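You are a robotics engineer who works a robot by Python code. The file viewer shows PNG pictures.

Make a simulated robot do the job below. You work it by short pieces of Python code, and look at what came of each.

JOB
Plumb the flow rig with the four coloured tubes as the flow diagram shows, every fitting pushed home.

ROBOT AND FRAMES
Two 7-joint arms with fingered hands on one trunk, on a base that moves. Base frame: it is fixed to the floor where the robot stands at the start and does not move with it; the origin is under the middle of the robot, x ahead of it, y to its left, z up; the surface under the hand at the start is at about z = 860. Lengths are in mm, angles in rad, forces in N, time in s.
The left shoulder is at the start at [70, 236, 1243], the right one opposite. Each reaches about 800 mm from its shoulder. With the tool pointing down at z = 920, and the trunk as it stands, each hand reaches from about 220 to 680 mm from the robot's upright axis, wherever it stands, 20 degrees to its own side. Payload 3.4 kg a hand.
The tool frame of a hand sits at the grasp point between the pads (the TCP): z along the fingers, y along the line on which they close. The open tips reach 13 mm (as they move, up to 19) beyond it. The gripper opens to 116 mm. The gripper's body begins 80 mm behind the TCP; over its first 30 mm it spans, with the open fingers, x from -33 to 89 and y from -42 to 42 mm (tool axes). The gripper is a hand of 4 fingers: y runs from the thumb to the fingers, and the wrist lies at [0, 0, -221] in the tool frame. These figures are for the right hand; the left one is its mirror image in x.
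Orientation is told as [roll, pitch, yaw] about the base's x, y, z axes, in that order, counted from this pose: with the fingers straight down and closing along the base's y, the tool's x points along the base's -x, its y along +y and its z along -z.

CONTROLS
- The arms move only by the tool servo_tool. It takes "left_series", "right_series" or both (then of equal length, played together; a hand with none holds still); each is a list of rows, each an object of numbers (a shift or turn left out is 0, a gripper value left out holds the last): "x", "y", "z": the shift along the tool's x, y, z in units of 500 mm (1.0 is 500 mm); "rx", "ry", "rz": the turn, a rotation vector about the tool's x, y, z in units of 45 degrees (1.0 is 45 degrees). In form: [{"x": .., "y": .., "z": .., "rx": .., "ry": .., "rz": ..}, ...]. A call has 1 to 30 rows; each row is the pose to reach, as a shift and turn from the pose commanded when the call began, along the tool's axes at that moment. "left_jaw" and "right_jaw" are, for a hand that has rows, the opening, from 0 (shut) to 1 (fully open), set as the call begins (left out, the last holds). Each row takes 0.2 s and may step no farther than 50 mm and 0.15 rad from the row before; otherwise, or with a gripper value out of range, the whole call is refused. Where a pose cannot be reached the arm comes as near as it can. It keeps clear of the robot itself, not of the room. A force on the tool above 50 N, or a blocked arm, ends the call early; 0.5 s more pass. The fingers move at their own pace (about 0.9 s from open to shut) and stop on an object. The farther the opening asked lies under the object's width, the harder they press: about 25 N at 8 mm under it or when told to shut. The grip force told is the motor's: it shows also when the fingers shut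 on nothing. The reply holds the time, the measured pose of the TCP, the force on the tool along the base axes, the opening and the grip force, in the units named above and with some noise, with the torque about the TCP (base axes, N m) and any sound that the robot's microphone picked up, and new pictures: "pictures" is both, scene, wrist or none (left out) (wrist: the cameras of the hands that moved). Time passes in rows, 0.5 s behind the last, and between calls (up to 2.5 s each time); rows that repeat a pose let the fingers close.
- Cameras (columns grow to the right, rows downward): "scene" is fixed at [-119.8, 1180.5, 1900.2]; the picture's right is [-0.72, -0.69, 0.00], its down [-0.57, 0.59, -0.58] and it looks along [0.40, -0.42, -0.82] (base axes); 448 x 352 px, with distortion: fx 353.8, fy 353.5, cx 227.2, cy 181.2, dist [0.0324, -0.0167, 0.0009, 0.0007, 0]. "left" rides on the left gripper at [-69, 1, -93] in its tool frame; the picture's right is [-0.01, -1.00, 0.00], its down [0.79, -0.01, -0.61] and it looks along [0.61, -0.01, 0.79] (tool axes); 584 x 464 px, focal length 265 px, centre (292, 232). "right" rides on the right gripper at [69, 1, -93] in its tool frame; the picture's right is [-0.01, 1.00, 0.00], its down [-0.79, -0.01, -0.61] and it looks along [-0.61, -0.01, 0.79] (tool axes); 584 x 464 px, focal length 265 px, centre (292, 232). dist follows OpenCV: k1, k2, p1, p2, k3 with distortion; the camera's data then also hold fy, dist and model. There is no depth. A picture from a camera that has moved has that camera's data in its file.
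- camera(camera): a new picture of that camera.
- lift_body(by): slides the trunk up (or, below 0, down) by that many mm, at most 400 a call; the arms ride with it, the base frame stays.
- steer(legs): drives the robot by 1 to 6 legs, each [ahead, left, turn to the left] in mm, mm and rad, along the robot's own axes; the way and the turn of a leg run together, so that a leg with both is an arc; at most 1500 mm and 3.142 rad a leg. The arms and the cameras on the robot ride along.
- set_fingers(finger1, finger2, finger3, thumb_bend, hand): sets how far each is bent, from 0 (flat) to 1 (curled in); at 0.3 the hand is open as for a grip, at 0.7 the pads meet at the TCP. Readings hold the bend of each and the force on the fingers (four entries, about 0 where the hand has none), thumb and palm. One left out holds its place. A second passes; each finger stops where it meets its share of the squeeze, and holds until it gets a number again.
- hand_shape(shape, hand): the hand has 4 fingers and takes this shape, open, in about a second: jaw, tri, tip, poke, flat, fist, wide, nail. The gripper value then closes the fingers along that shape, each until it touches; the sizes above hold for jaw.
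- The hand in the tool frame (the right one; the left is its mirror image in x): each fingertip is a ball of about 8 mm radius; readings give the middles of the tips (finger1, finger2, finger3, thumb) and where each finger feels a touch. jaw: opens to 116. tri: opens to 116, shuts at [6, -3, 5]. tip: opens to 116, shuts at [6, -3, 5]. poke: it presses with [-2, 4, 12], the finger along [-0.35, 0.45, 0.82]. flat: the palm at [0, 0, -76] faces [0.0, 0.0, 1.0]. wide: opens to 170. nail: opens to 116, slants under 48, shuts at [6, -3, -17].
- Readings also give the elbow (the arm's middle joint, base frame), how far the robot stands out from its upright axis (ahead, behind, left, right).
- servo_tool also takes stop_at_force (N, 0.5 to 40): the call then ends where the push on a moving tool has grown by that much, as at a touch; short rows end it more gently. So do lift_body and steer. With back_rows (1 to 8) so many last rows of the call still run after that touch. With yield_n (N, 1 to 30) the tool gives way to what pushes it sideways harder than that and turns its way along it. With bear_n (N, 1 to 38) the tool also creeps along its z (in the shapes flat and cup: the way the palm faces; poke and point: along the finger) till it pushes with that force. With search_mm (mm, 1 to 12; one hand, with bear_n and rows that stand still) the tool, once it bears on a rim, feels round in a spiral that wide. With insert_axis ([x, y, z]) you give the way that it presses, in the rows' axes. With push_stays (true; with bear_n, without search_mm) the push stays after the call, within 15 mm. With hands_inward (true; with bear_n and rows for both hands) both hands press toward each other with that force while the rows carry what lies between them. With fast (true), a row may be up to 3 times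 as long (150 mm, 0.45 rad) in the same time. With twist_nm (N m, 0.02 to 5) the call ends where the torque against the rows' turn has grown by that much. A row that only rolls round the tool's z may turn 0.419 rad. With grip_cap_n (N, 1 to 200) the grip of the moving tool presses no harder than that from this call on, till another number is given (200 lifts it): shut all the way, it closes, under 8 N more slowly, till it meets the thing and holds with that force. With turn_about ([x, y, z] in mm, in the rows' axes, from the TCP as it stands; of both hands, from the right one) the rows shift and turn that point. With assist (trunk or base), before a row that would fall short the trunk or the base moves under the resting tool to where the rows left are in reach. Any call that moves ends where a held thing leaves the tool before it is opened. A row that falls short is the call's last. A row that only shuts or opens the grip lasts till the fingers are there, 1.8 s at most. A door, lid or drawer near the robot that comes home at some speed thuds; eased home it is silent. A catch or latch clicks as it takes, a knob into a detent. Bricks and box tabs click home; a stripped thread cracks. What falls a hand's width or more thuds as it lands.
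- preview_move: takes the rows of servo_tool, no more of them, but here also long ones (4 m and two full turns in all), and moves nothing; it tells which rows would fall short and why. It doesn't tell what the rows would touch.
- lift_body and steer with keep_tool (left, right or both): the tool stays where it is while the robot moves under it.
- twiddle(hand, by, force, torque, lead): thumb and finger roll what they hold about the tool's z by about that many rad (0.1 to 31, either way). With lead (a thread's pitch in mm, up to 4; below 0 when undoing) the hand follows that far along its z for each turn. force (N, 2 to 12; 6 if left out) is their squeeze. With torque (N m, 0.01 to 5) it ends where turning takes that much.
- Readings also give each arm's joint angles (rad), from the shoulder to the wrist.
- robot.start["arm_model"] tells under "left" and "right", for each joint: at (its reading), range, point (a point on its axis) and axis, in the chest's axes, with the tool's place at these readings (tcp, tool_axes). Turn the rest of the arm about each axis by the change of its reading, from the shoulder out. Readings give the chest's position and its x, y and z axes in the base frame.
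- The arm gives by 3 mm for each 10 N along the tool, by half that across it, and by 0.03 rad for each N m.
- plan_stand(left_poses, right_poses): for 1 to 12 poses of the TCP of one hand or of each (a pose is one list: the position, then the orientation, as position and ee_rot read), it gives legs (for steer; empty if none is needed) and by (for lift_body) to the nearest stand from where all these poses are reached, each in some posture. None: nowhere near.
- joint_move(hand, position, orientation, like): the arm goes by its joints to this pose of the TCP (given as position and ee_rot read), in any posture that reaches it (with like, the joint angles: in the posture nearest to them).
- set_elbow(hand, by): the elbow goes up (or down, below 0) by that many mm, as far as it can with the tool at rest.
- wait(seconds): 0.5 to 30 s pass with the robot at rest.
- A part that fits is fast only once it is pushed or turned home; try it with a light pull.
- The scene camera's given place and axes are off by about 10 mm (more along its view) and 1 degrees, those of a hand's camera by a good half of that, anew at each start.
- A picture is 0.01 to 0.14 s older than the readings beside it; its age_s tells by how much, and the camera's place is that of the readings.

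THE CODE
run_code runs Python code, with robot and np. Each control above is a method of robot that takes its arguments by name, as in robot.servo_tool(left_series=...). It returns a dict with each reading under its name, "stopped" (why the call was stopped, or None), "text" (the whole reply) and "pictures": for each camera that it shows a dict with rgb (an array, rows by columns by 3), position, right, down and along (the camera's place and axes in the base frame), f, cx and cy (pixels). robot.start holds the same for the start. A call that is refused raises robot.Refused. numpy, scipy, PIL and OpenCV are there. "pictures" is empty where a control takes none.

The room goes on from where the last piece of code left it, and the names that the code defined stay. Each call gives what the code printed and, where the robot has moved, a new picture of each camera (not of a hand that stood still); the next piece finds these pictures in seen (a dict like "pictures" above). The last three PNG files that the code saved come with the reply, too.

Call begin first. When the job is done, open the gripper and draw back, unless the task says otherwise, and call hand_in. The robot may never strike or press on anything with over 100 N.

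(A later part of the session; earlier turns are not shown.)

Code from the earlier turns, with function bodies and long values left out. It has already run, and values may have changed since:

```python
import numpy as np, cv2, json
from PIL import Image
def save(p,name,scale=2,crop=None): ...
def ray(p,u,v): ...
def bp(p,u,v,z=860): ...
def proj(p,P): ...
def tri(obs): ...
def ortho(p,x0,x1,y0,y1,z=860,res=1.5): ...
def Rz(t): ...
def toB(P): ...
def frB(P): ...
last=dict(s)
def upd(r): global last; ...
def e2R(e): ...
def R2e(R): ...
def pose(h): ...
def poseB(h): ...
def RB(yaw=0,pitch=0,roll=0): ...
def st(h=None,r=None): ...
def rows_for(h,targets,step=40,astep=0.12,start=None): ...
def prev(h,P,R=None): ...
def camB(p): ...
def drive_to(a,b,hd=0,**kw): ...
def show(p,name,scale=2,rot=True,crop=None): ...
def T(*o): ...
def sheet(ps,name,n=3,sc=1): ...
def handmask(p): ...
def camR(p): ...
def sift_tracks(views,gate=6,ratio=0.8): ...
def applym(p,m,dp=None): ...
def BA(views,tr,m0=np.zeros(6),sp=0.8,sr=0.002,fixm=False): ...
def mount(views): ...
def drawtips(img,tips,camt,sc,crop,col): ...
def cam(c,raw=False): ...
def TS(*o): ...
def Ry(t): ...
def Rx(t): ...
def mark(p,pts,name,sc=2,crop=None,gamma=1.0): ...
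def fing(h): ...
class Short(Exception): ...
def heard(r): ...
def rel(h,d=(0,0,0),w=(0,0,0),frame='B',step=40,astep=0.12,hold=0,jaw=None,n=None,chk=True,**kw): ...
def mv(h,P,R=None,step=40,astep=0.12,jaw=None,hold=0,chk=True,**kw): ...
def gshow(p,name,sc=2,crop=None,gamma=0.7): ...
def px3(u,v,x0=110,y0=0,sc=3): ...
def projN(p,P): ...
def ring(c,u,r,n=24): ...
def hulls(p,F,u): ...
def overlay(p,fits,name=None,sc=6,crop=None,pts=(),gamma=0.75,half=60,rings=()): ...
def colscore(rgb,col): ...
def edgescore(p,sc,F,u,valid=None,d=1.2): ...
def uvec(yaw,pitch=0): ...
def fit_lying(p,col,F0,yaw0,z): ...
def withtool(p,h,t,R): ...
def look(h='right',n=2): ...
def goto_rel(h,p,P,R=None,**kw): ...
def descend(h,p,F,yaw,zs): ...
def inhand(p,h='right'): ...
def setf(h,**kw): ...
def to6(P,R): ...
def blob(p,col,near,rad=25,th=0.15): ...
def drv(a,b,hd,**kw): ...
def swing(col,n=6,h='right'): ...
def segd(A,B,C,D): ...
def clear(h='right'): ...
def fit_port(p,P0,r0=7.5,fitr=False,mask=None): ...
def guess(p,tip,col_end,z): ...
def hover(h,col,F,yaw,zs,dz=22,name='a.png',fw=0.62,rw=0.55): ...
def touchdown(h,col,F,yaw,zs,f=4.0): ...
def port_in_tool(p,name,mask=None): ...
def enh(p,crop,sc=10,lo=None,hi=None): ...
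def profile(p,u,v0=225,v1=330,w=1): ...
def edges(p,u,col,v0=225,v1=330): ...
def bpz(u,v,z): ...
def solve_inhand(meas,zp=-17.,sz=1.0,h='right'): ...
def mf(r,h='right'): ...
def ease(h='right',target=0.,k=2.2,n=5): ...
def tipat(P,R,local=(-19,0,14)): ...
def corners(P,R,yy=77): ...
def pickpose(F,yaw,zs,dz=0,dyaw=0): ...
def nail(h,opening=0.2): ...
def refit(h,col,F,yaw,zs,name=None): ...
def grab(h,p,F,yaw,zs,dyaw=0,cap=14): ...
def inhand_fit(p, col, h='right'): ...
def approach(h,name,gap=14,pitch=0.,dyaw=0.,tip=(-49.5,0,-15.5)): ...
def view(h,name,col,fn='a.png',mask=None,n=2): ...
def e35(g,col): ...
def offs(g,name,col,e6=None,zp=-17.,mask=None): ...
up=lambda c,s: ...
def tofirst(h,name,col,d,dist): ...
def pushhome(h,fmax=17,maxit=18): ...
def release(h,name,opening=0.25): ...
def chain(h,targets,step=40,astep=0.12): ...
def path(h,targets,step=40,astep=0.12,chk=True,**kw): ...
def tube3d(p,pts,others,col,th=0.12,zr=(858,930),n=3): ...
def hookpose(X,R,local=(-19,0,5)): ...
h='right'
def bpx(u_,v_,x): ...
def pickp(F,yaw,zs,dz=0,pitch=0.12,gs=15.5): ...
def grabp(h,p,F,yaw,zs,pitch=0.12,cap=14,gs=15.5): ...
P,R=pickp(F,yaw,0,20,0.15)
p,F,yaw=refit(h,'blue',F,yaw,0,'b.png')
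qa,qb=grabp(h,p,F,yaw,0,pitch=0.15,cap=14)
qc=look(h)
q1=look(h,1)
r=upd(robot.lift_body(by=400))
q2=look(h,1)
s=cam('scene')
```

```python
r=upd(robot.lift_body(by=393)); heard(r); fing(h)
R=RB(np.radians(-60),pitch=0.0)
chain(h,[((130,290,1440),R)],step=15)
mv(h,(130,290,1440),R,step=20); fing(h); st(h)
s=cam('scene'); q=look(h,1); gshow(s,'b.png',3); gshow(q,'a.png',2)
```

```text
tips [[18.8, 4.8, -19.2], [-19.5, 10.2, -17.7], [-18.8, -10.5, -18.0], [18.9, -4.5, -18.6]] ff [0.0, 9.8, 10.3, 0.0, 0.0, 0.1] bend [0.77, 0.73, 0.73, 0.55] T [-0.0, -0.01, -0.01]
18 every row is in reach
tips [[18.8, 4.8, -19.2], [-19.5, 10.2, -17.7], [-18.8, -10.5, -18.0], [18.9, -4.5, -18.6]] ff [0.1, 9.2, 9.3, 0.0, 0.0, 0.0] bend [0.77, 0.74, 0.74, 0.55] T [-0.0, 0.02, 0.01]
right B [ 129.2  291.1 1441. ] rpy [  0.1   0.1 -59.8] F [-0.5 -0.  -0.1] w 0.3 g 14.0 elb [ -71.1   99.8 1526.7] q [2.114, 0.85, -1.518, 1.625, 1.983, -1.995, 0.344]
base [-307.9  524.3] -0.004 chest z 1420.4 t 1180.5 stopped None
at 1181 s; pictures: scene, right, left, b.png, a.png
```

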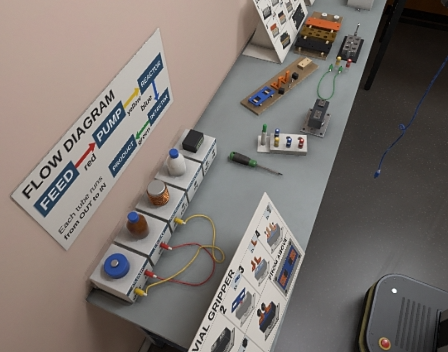

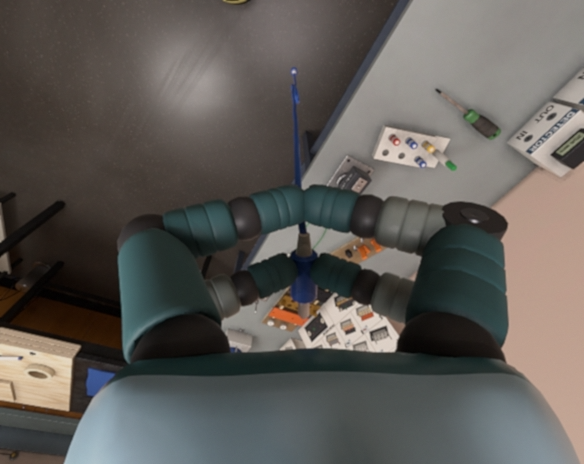

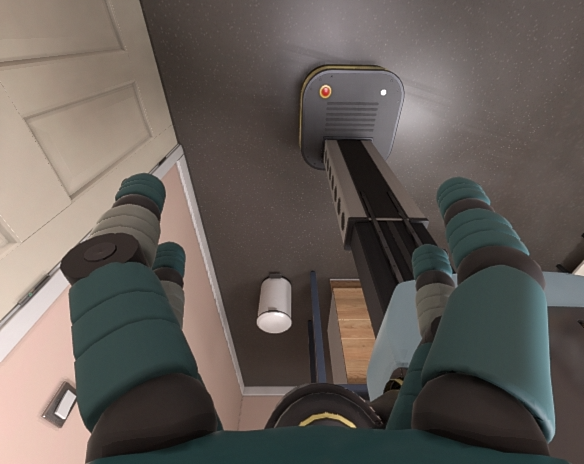

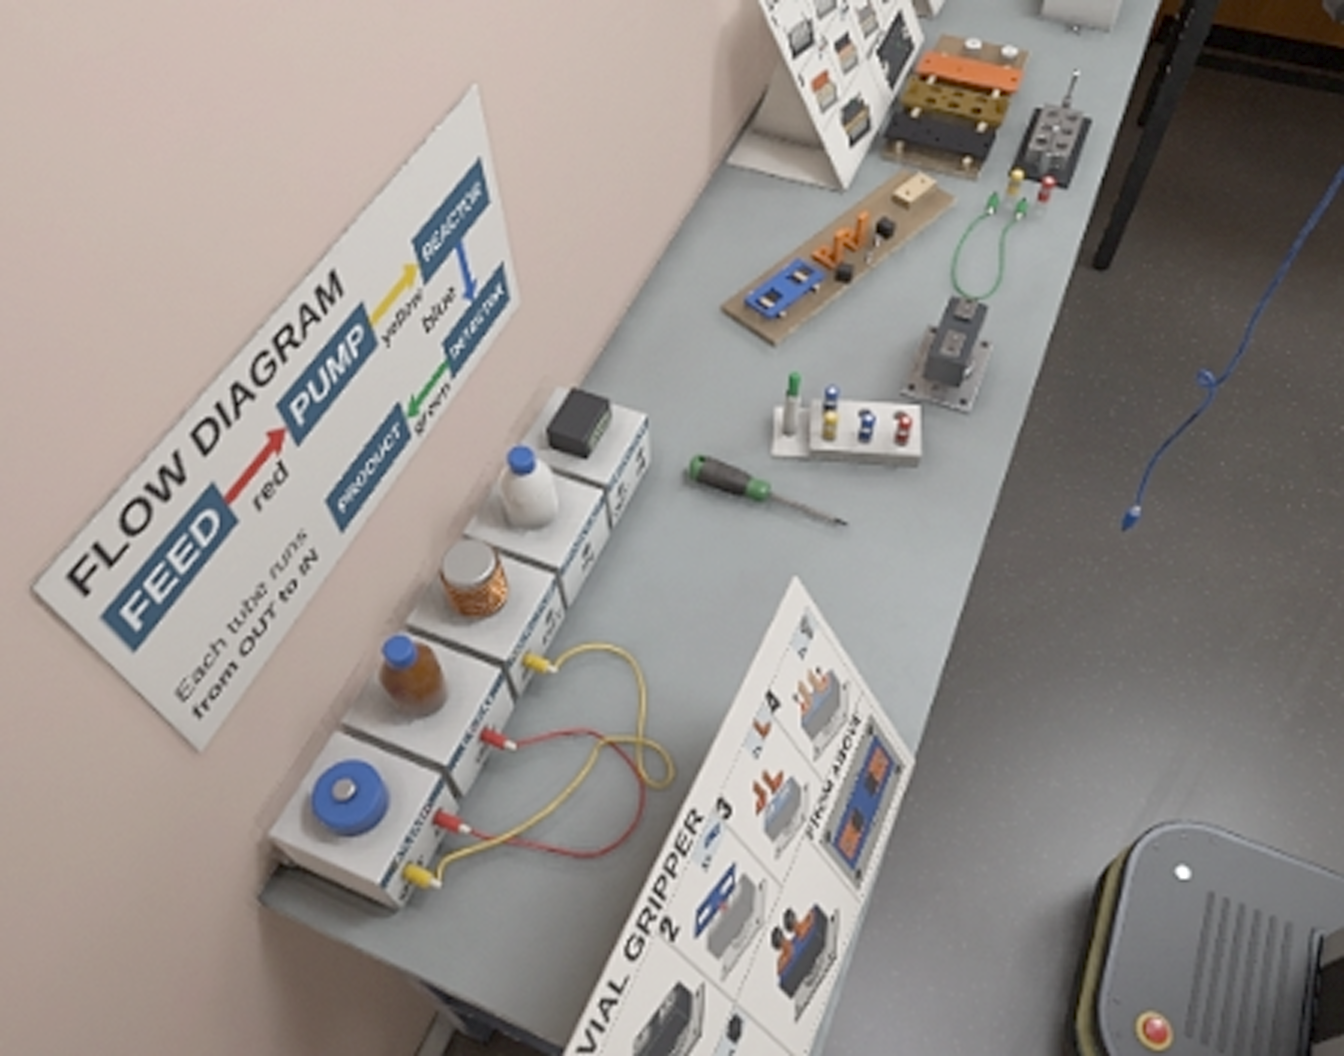

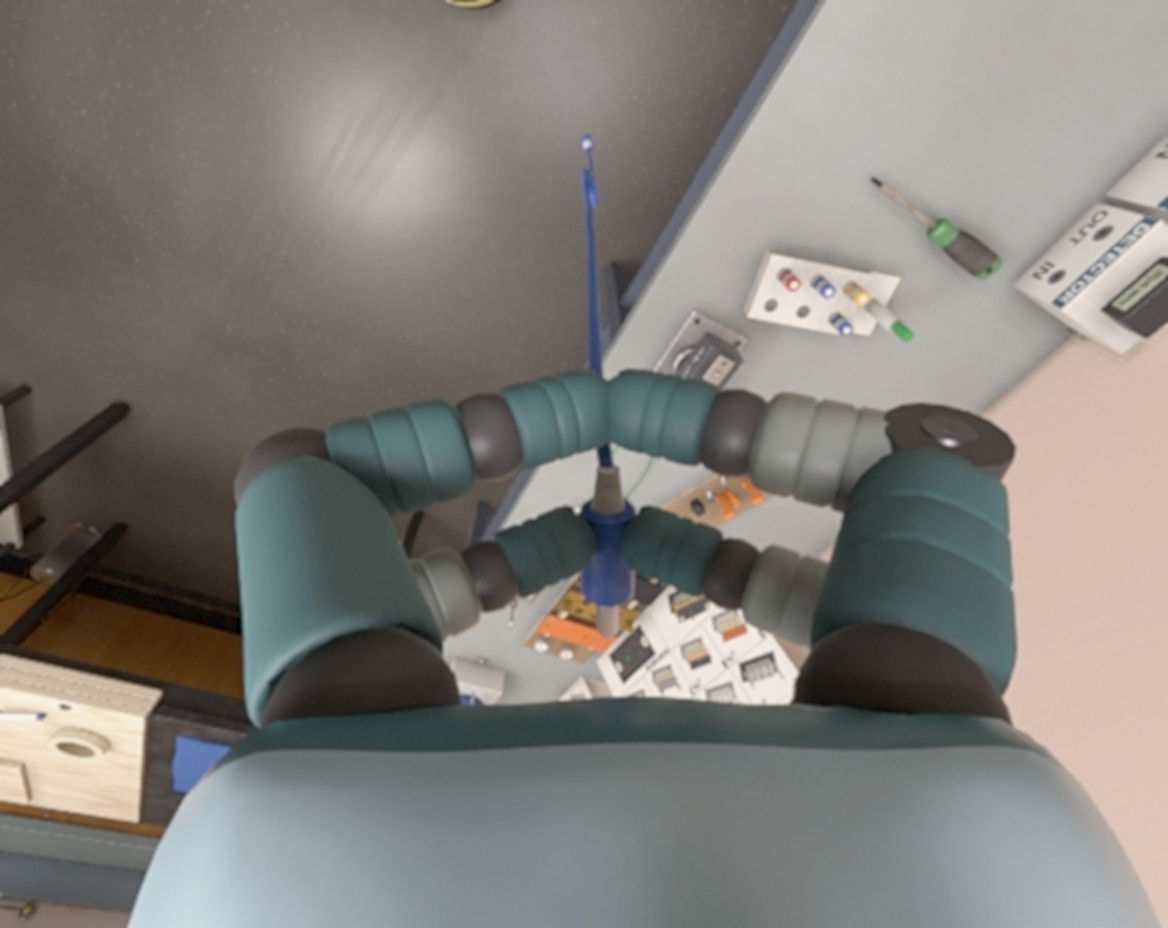

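```python
for z in (860,890,920,950): print(z,bp(s,1128/3,528/3,z))
drv(-200,655,0.3); fing(h); print(last['right_touch'],poseB(h)[0])
drv(10,660,0.3,); fing(h); print(last['right_touch']); st(h)
s=cam('scene'); q=look(h,1); gshow(s,'b.png',3); gshow(q,'a.png',2)
```

```text
860 [112.8 234.8 860. ]
890 [118.5 261.1 890. ]
920 [124.2 287.3 920. ]
950 [129.9 313.6 950. ]
>> heard: thud, thud, thud, thud
base [-202.7  652.6] 17.0 None
tips [[19.2, 6.6, -17.3], [-19.3, 6.2, -20.2], [-18.7, -5.7, -19.7], [18.8, -3.4, -18.0]] ff [0.0, 0.0, 0.0, 0.1, 0.1, 0.0] bend [0.76, 0.77, 0.77, 0.57] T [0.0, -0.02, -0.03]
[None, [-18.6, 6.0, -15.4], [-17.9, -6.1, -16.4], None] [ 290.3  564.1 1440.7]
base [ 13.2 663.5] 17.1 None
tips [[19.2, 6.6, -17.3], [-19.3, 6.2, -20.2], [-19.3, -5.0, -20.3], [18.8, -3.4, -18.0]] ff [0.0, 0.0, 0.1, 0.0, 0.0, 0.1] bend [0.76, 0.77, 0.77, 0.57] T [-0.01, -0.05, -0.03]
[None, [-18.6, 6.0, -15.4], [-17.9, -6.1, -16.4], None]
right B [ 497.1  570.7 1441.3] rpy [  0.1   0.1 -42.5] F [ 0.9 -0.4 -0.7] w 0.0 g 14.3 elb [ 369.8  328.  1525.2] q [2.114, 0.85, -1.517, 1.627, 1.983, -1.995, 0.346]
base [ 13.2 663.5] 0.298 chest z 1420.4 t 1188.0 stopped None
at 1188 s; pictures: scene, right, left, b.png, a.png
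```

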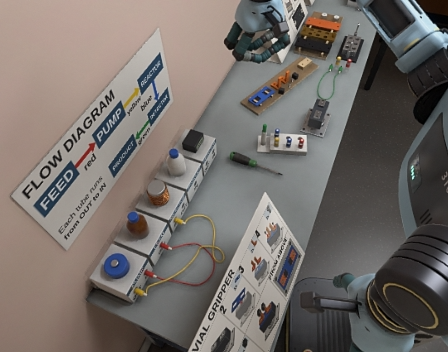

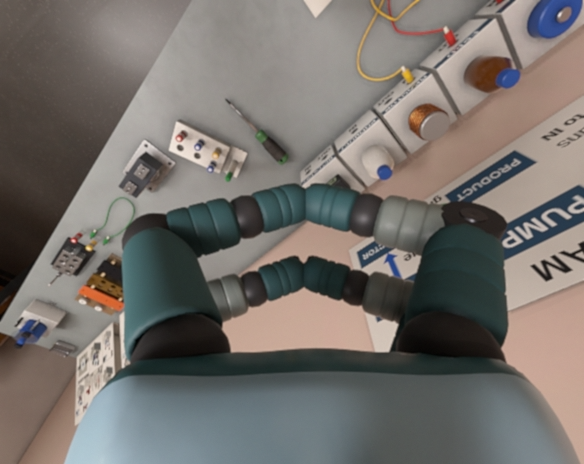

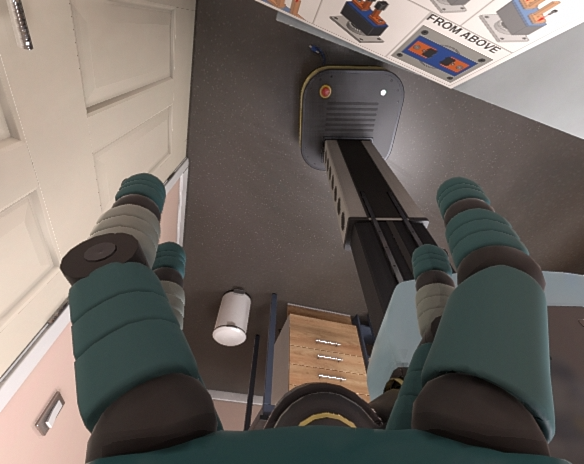

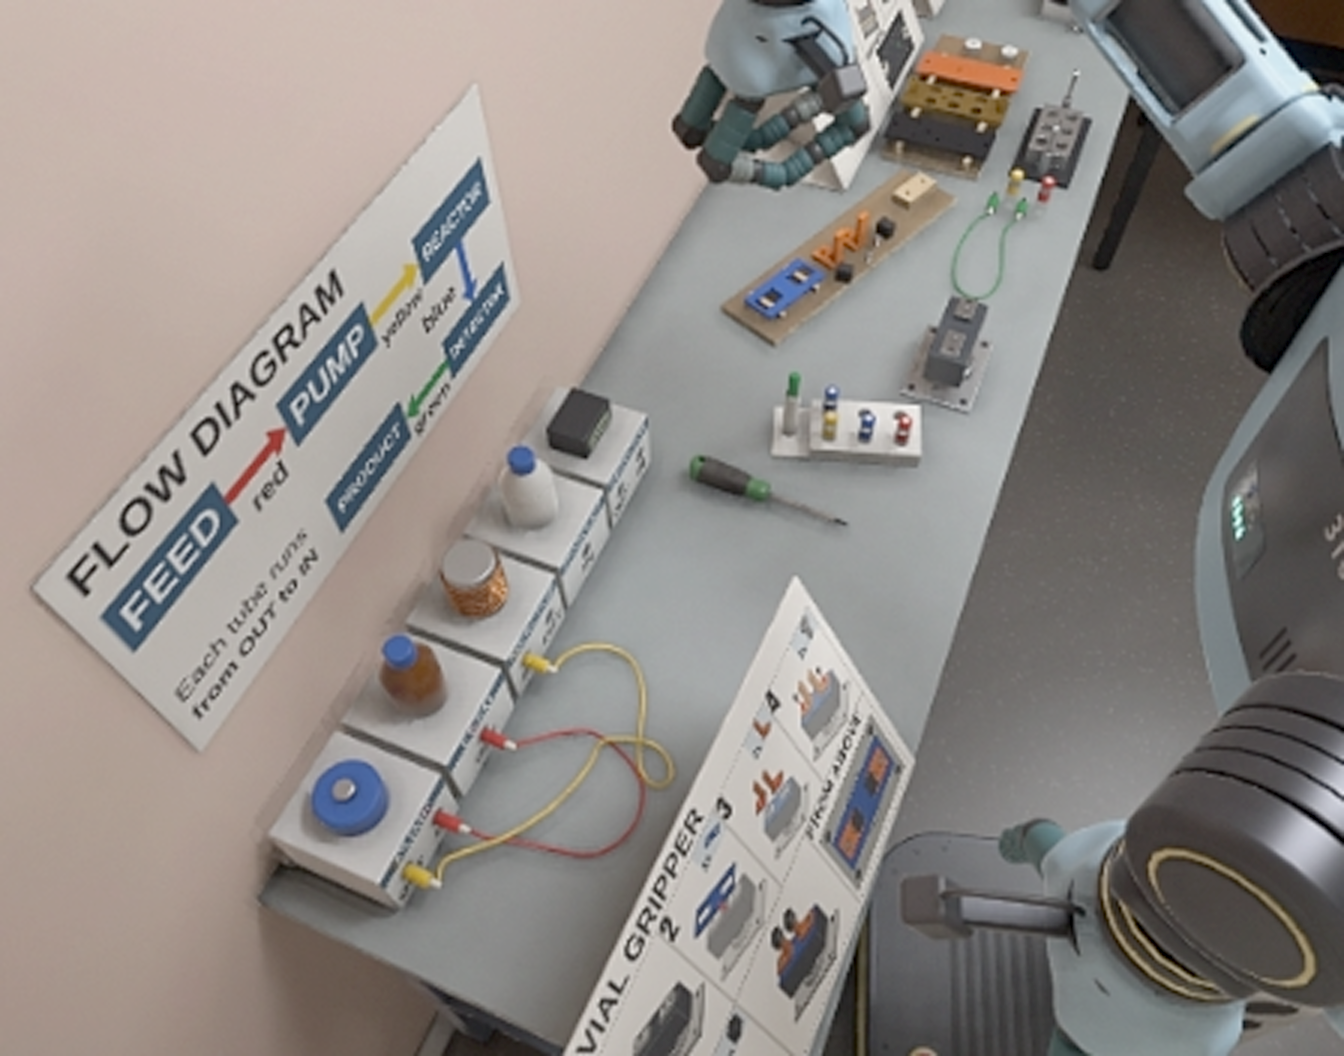

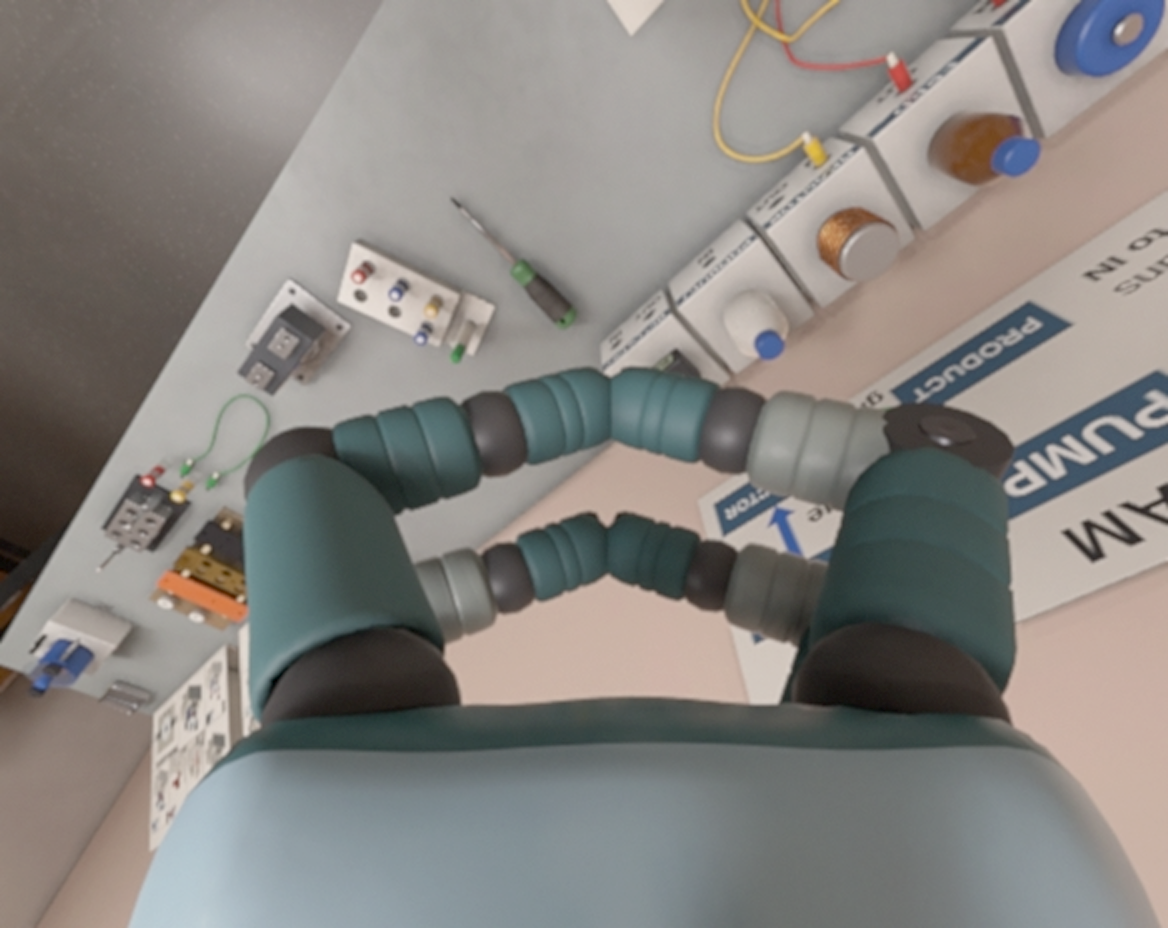

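```python
ql=[cam('left') for i in range(3)]; q=ql[0]; q['rgb']=np.mean([x['rgb'] for x in ql],0).astype(np.uint8)
Image.fromarray(enh(q,(260,10,440,130),8)).save('a.png')
print(bp(q,315,48,5), bp(q,340,62,5)); st()
```

```text
[224.6 884.6   5. ] [209.4 753.3   5. ]
left B [ 191.7  987.3 1389.8] rpy [-0.1  0.1 17.2] F [-0.2 -0.2 -0.3] w 115.9 g 0.2 elb [ -94.9 1098.1 1594.2] q [0.405, 2.243, 0.241, 2.363, -0.649, 1.553, -0.848]
right B [ 497.1  570.7 1441.3] rpy [  0.1   0.1 -42.5] F [ 0.9 -0.4 -0.7] w 0.0 g 14.3 elb [ 369.8  328.  1525.2] q [2.114, 0.85, -1.517, 1.627, 1.983, -1.995, 0.346]
base [ 13.2 663.5] 0.298 chest z 1420.4 t 1188.0 stopped None
at 1188 s; pictures: a.png
```

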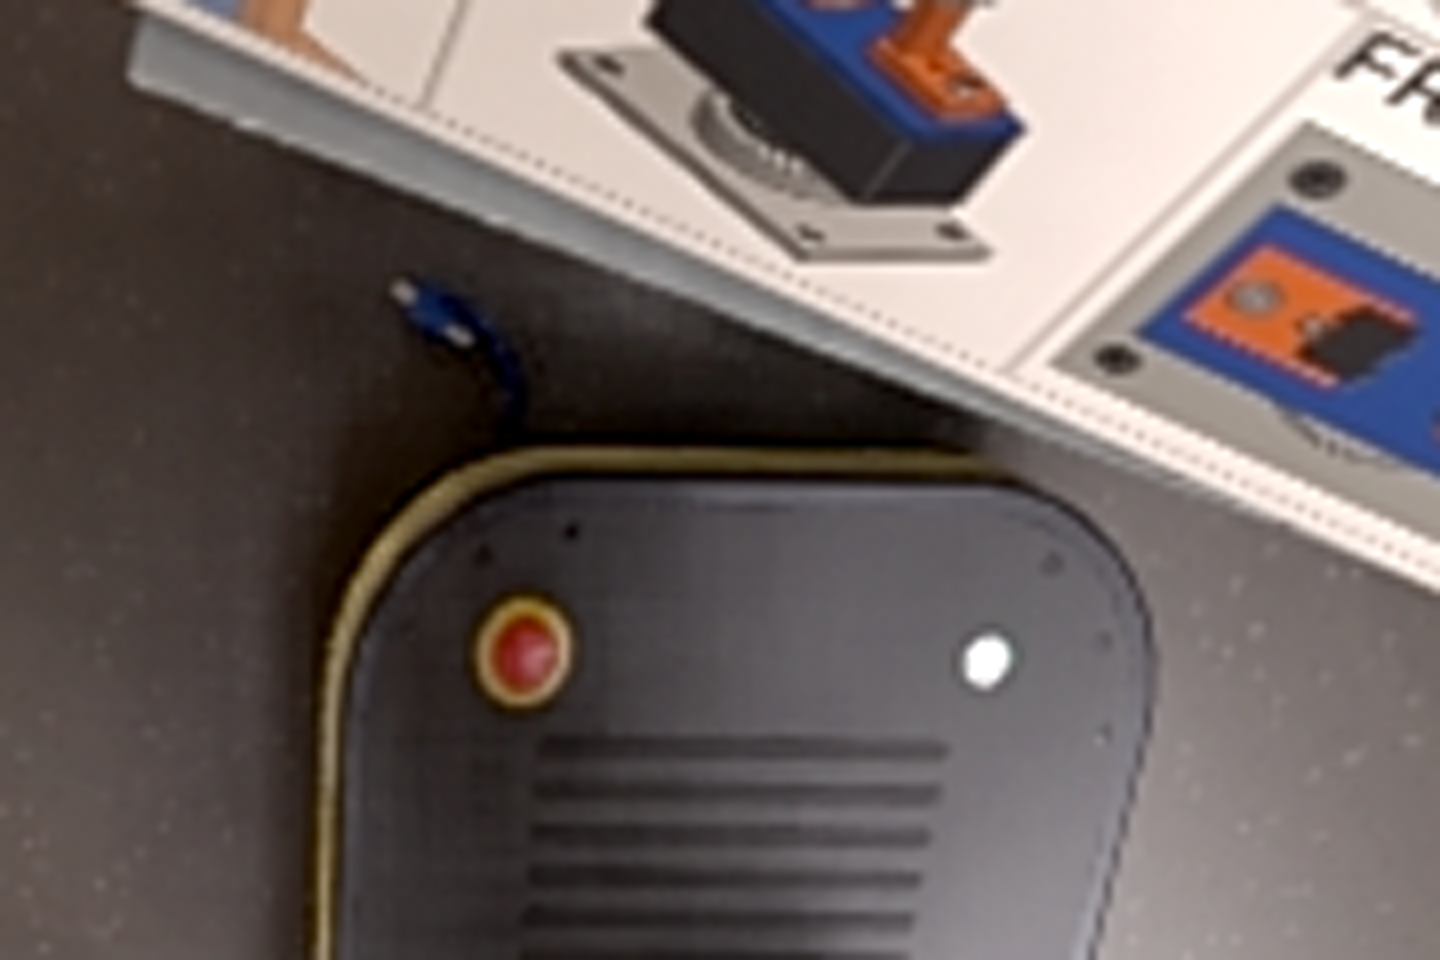

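```python
drv(-120,662,0.298,stop_at_force=15); q1=cam('left')
drv(-300,660,0.298,stop_at_force=15); q2=cam('left'); s=cam('scene')
Image.fromarray(np.hstack([enh(q,(250,0,450,130),4.4) for q in (q1,q2)])).save('a.png'); gshow(s,'b.png',6,(260,200,448,352))
p=look(h,1); gshow(p,'c.png',2)
```

```text
base [-120.2  662.4] 16.9 None
base [-306.3  657.6] 17.0 None
at 1195 s; pictures: scene, right, left, a.png, b.png, c.png
```

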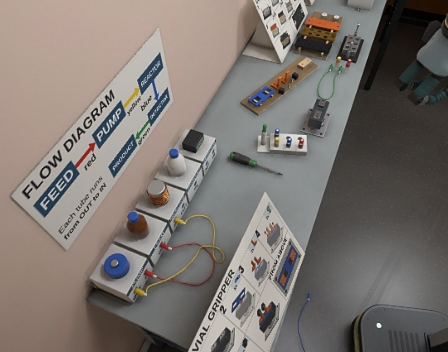

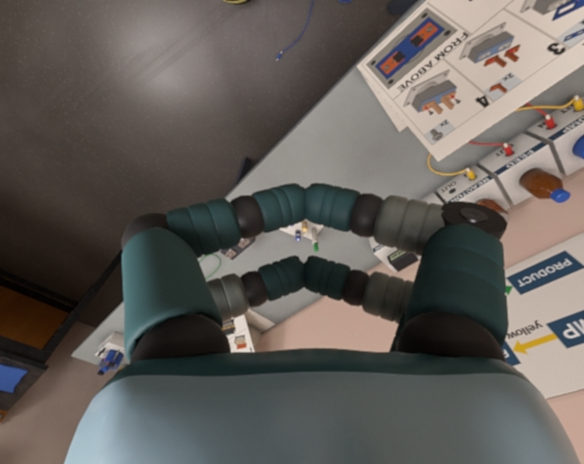

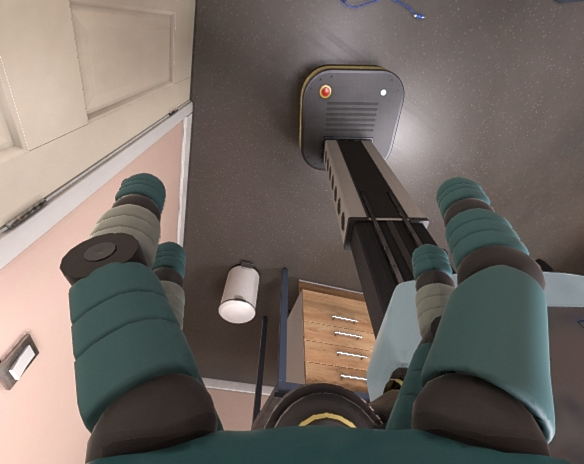

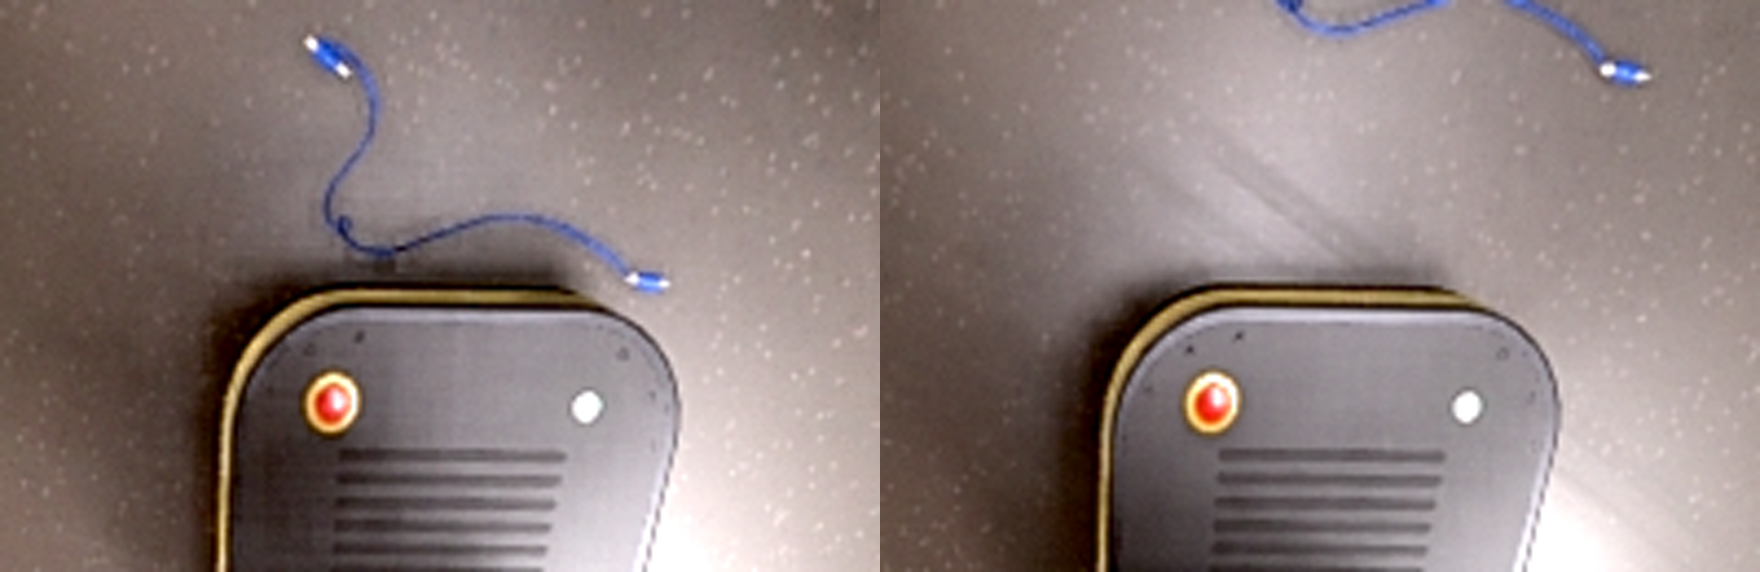

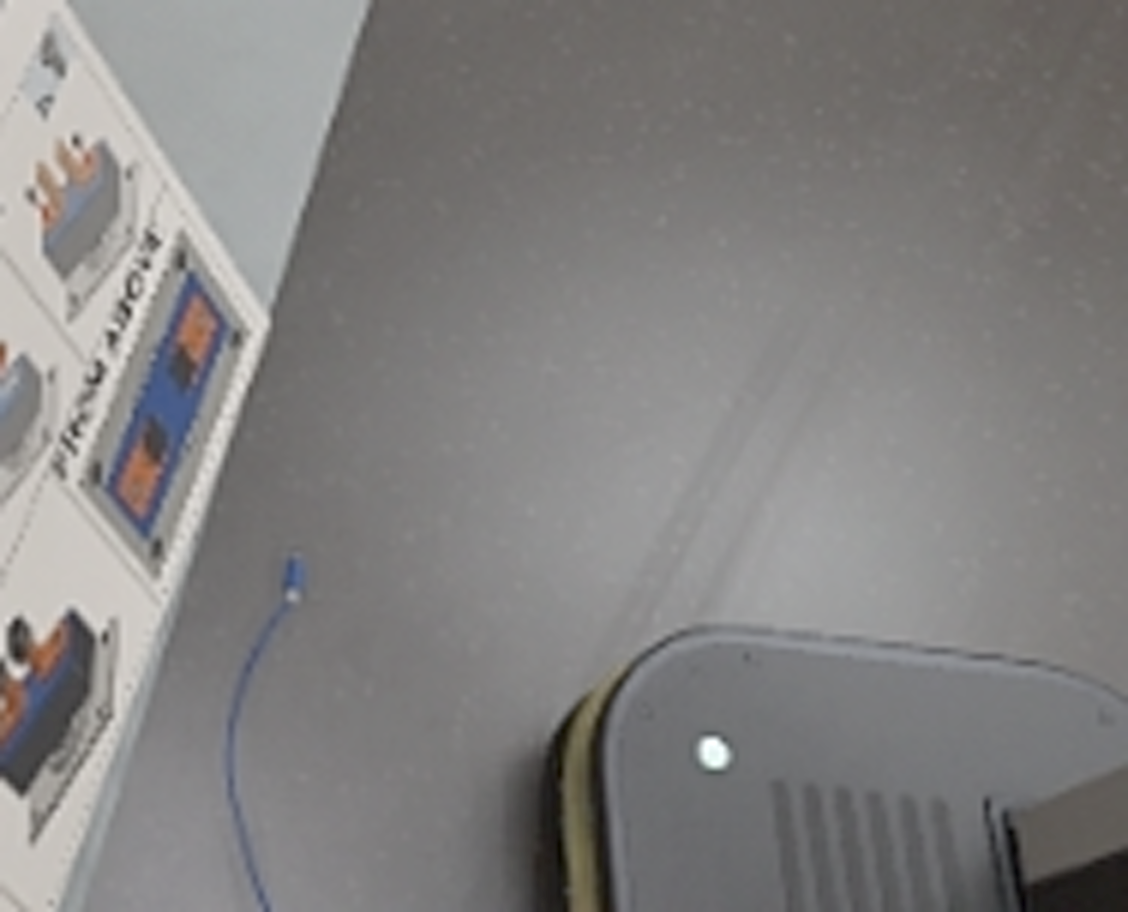

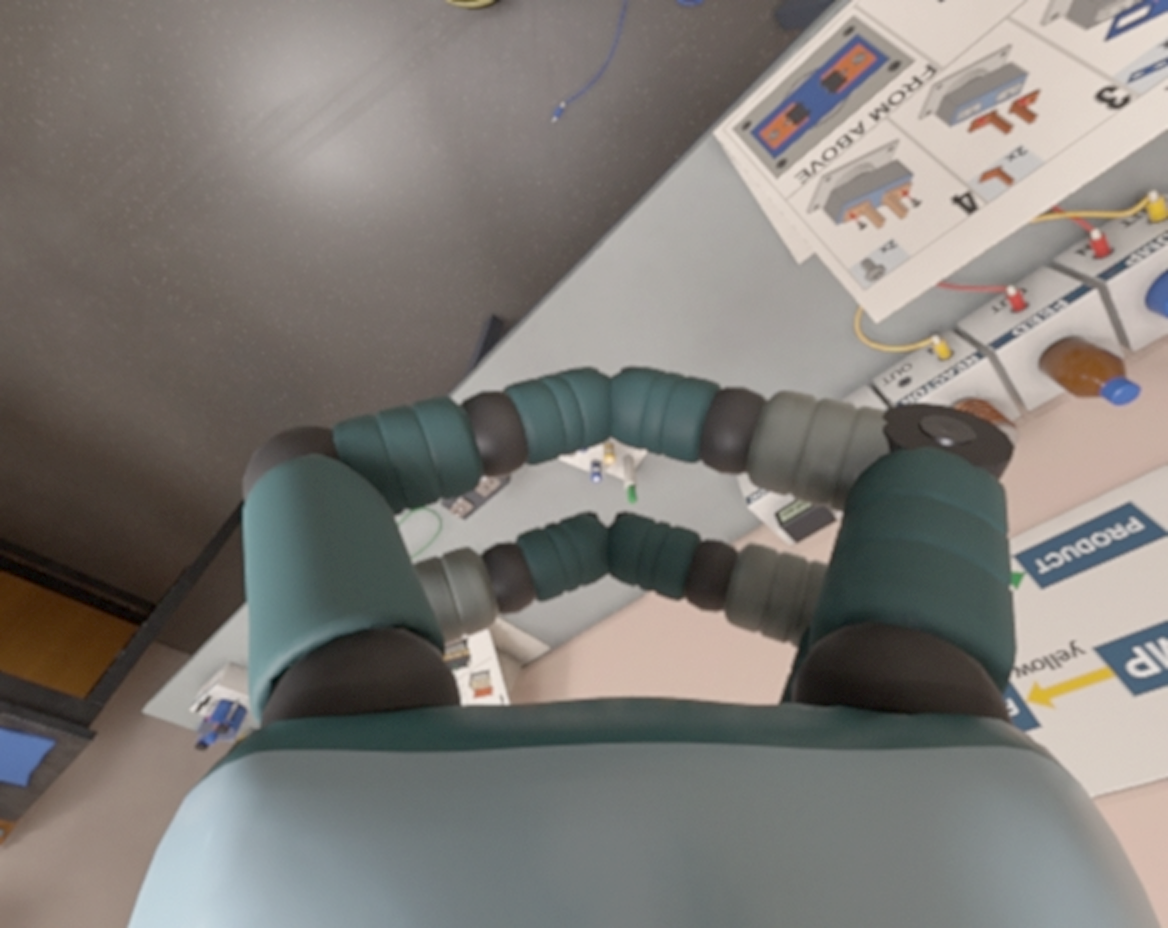

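```python
for nm,px in [('Rtip',(668,285)),('Rcol',(628,278)),('',(520,216)),('',(385,254)),('curl',(342,228)),('',(328,200)),('',(377,105)),('Lcol',(308,42)),('Ltip',(348,75))]:
    print(nm,bp(q1,250+px[0]/4.4,px[1]/4.4,5))
print(bp(p,555/2,121/2,5),bp(p,563/2,103/2,5),bp(p,688/2,2/2,5))
```

```text
Rtip [155.3 468.9   5. ]
Rcol [147.9 513.3   5. ]
 [162.3 649.4   5. ]
 [ 89.1 770.5   5. ]
curl [ 96.6 822.7   5. ]
 [114.5 845.6   5. ]
 [201.4 828.    5. ]
Lcol [225.6 911.    5. ]
Ltip [214.2 864.5   5. ]
[160.3 483.8   5. ] [148.3 523.8   5. ] [209.7 852.2   5. ]
at 1195 s; pictures: none, as the robot has not moved
```

```python
upd(robot.hand_shape(shape='jaw',hand=h)); rel(h,jaw=0.5,hold=1)
mv(h,(70,560,1180),RB(np.radians(-30)),step=30)
drv(-305,800,0.42,stop_at_force=15); st(h)
mv(h,(60,770,1150),RB(np.radians(0)),step=30)
r=upd(robot.lift_body(by=-400)); heard(r)
r=upd(robot.lift_body(by=-392)); heard(r); st()
p=look(h,2); gshow(p,'a.png',2.5,gamma=0.55)
```

```text
base [-303.2  797.6] 24.2 None
right B [  79.5  752.1 1179.9] rpy [ -0.2  -0.1 -22.8] F [ 0.5 -0.2  0.4] w 57.5 g 0.0 elb [  76.8  447.7 1437.9] q [1.749, 1.168, -1.833, 2.414, 1.545, -1.456, 0.489]
base [-303.2  797.6] 0.423 chest z 1421.3 t 1205.5 stopped None
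left B [-164.1 1145.   597.7] rpy [ 0.   0.  24.1] F [ 0.2  0.3 -0.1] w 115.9 g 0.1 elb [-456.4 1216.2  801.6] q [0.401, 2.244, 0.243, 2.358, -0.649, 1.553, -0.852]
right B [ 58.4 768.  359. ] rpy [ 0.1 -0.2 -0.1] F [ 0.4 -0.6 -0.1] w 57.5 g 0.0 elb [ 94.6 470.7 636.7] q [1.689, 1.066, -1.885, 2.424, 1.447, -1.388, 0.211]
base [-303.2  797.6] 0.423 chest z 629.6 t 1217.6 stopped None
at 1218 s; pictures: scene, right, left, a.png
```

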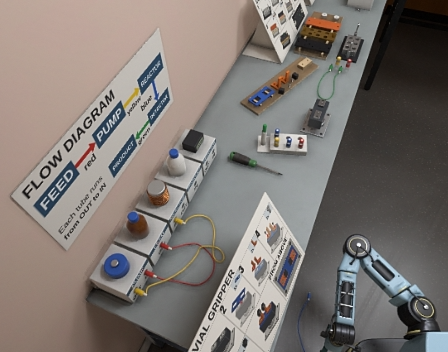

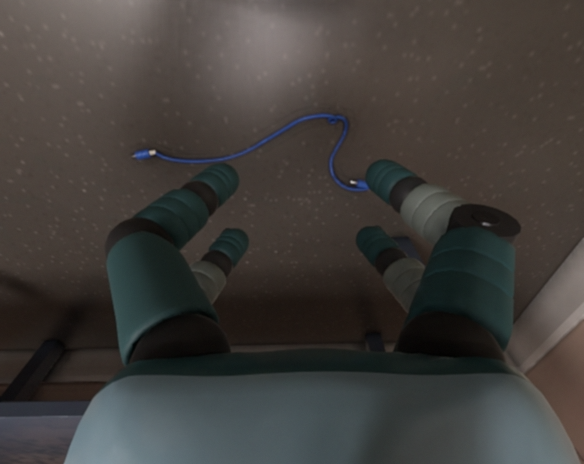

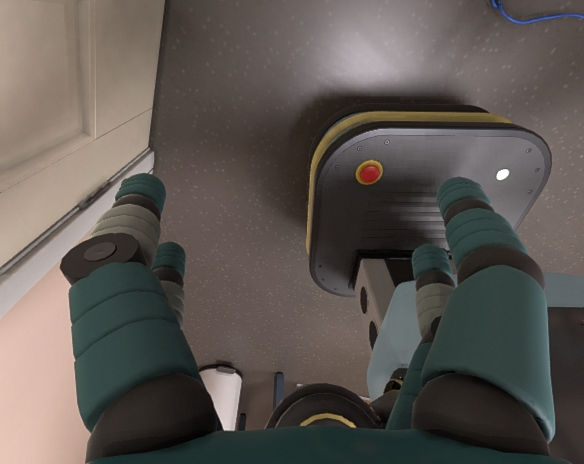

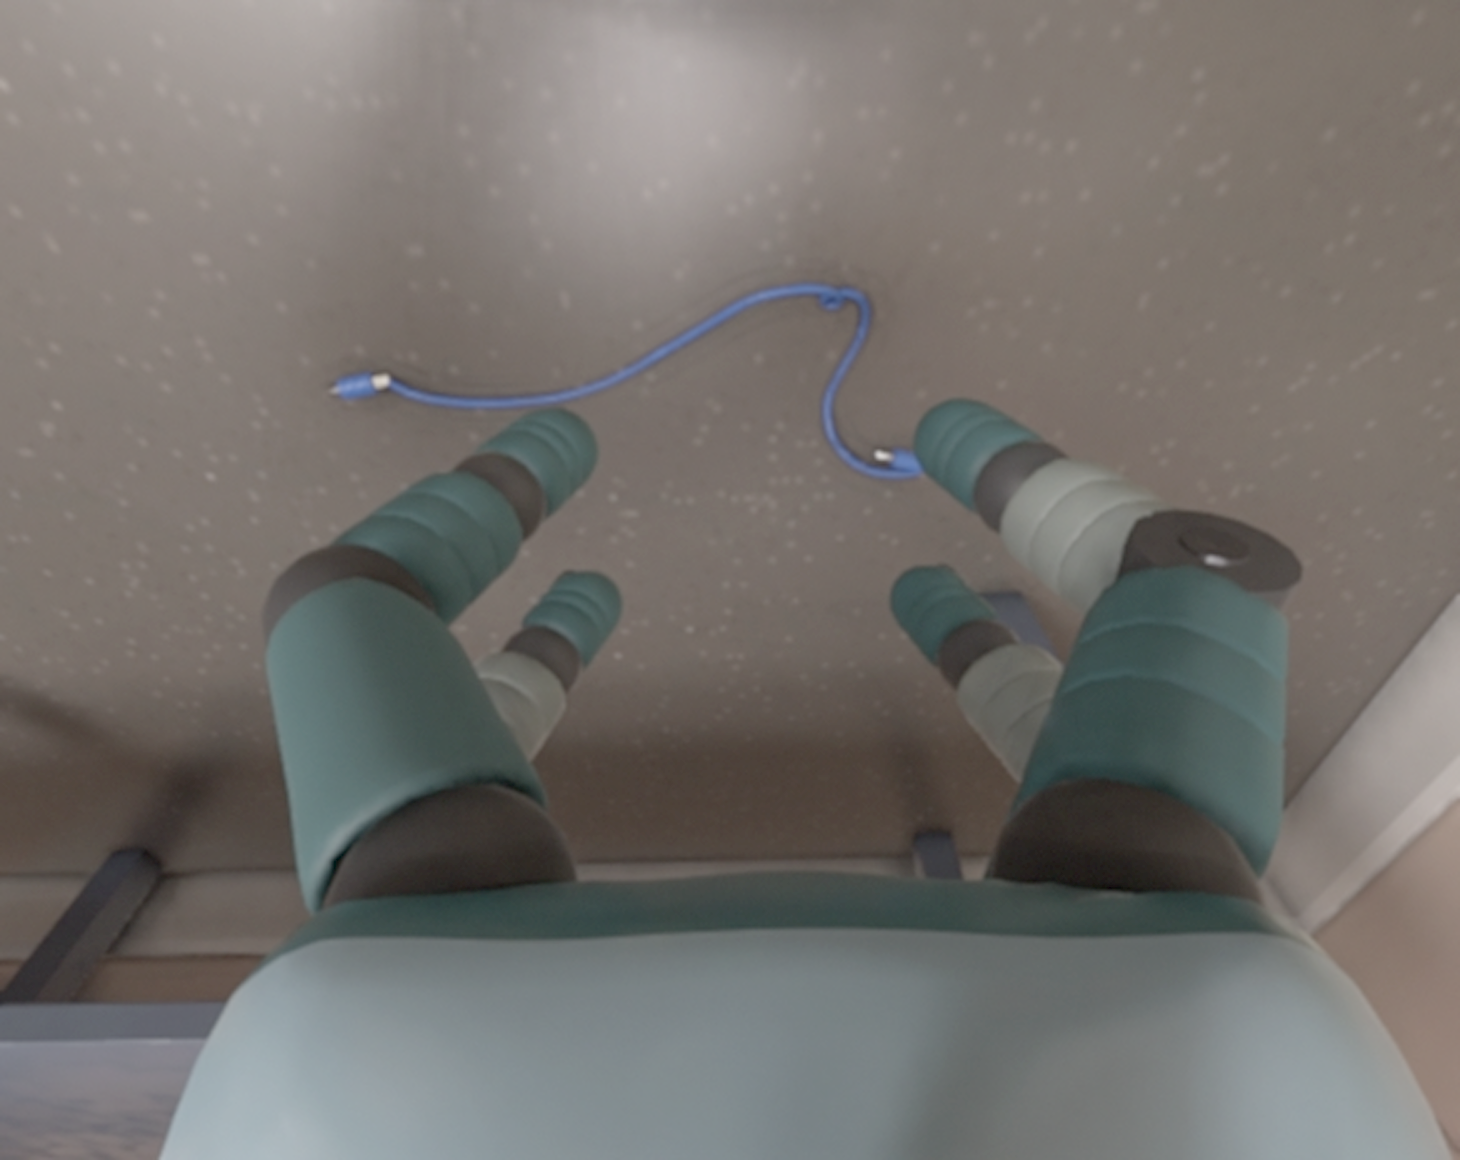

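```python
C=bp(p,833/2.5,296/2.5,8); print(C)
R=RB(np.radians(-70)); mv(h,C+[0,0,75]-R@[-5,0,0]*1,R,step=25,hold=1,jaw=0.8,stop_at_force=6); pa=look(h,3); st(h)
R=RB(np.radians(0)); mv(h,C+[-45,0,45],R,step=15,hold=1,stop_at_force=6); pb=look(h,3); st(h)
def cropat(q,X,half=60,sc=7):
    c=projN(q,X).astype(int); x0=int(np.clip(c[0]-half,0,584-2*half)); y0=int(np.clip(c[1]-half,0,464-2*half)); print('crop',x0,y0)
    return enh(q,(x0,y0,x0+2*half,y0+2*half),sc)
Image.fromarray(np.hstack([cropat(q,C) for q in (pa,pb)])).save('a.png')
```

```text
[102.  830.5   8. ]
right B [101.9 836.3  83.3] rpy [ -0.5  -0.2 -70. ] F [ 0.2 -0.2  0.2] w 92.0 g 0.0 elb [ 94.3 594.7 493.1] q [1.03, 0.517, -1.934, 1.482, 1.066, -0.955, 1.292]
base [-303.2  797.6] 0.423 chest z 630.1 t 1230.5 stopped None
right B [ 56.7 831.6  52.1] rpy [ 0.1 -0.1 -0.1] F [0.6 0.1 0.2] w 92.0 g 0.1 elb [ 96.1 624.7 494.7] q [1.098, 0.408, -2.194, 1.503, 1.023, -0.801, 0.323]
base [-303.2  797.6] 0.423 chest z 628.2 t 1233.3 stopped None
crop 237 105
crop 239 176
at 1233 s; pictures: scene, right, a.png
```

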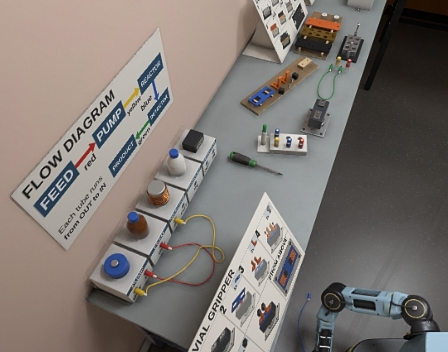

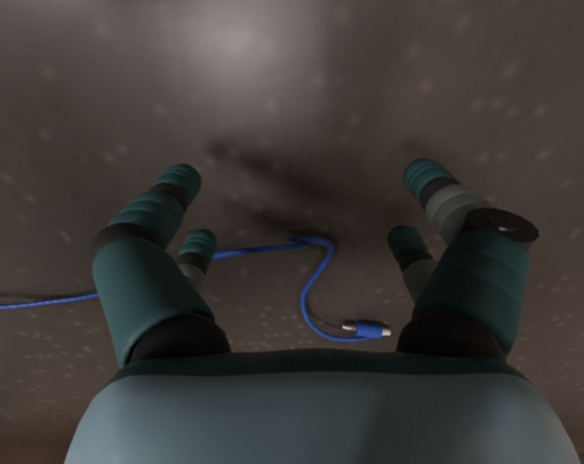

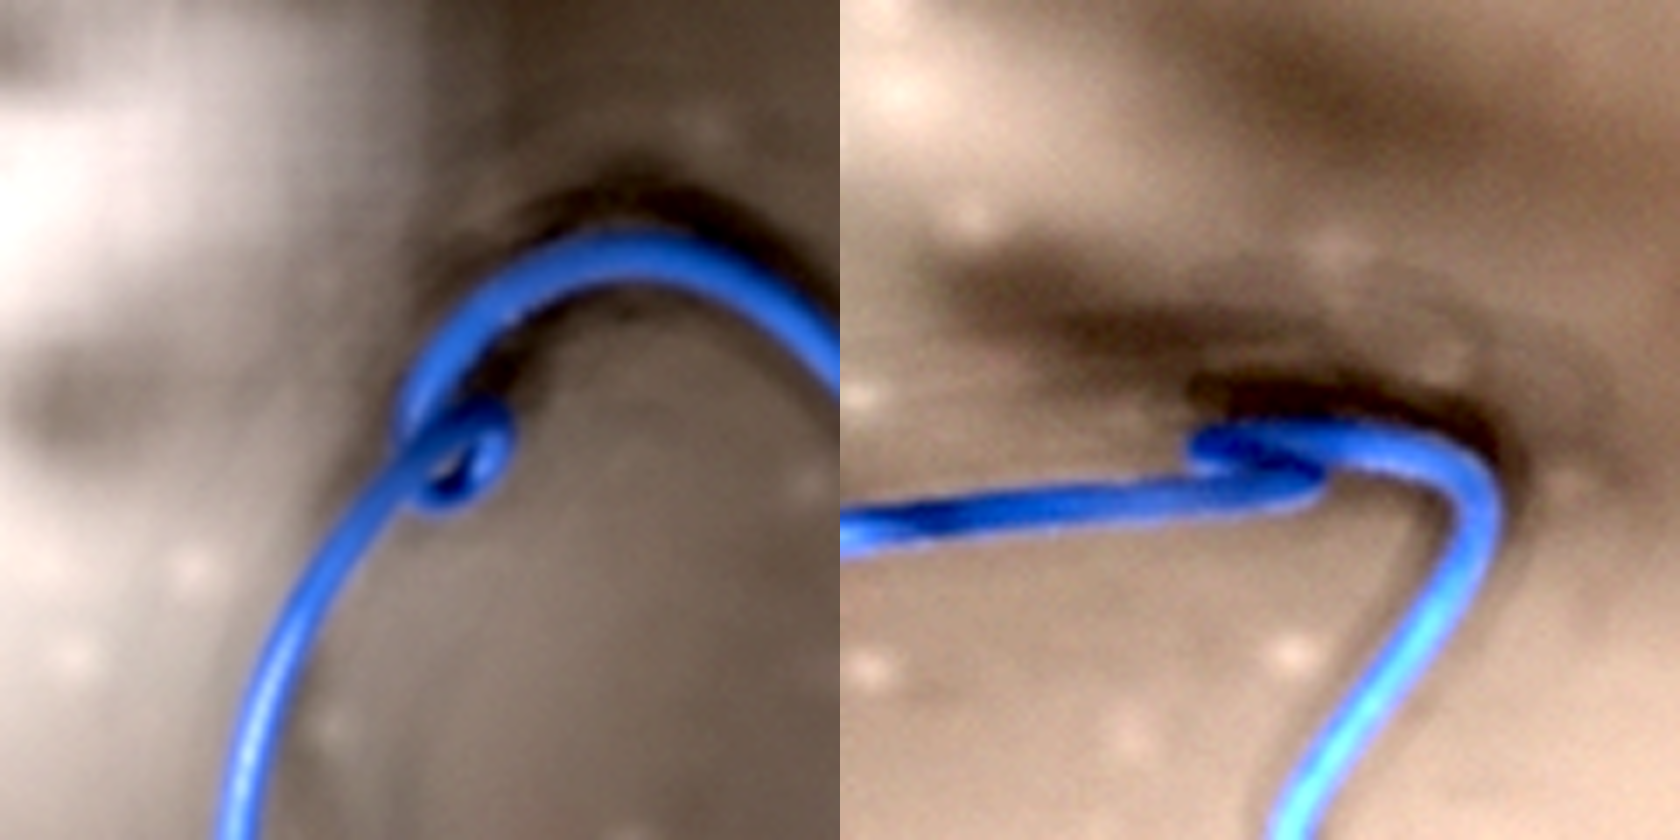

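```python
pts=[(237+x/7,105+y/7) for x,y in [(490,415),(420,452),(370,515),(310,600),(265,700),(240,830)]]
X=tube3d(pa,pts,[pb],'blue',zr=(0,45),n=2); print(X)
X=tube3d(pa,pts,[p],'blue',zr=(0,45),n=2); print(X)
gshow(pa,'a.png',2.5,gamma=0.55)
```

```text
[[102.2 845.   37.5]
 [ 99.4 843.9  41. ]
 [ 96.6 842.8  44.5]
 [ 99.9 826.7  15.5]
 [ 97.5 826.4  23.5]
 [ 95.7 822.8  27. ]
 [ 94.  818.8  29.5]
 [ 93.5 813.2  30. ]
 [ 92.9 807.9  31.5]
 [ 93.8 800.5  32. ]]
[[109.2 830.6   0. ]
 [105.4 829.8   6. ]
 [102.3 827.7   8.5]
 [ 99.9 826.7  15.5]
 [ 97.7 825.7  22. ]
 [ 95.2 824.6  30.5]
 [ 93.  823.4  38. ]
 [ 91.7 821.4  44.5]
 [ 93.3 806.1  28.5]
 [ 95.  794.3  22.5]]
at 1233 s; pictures: a.png
```

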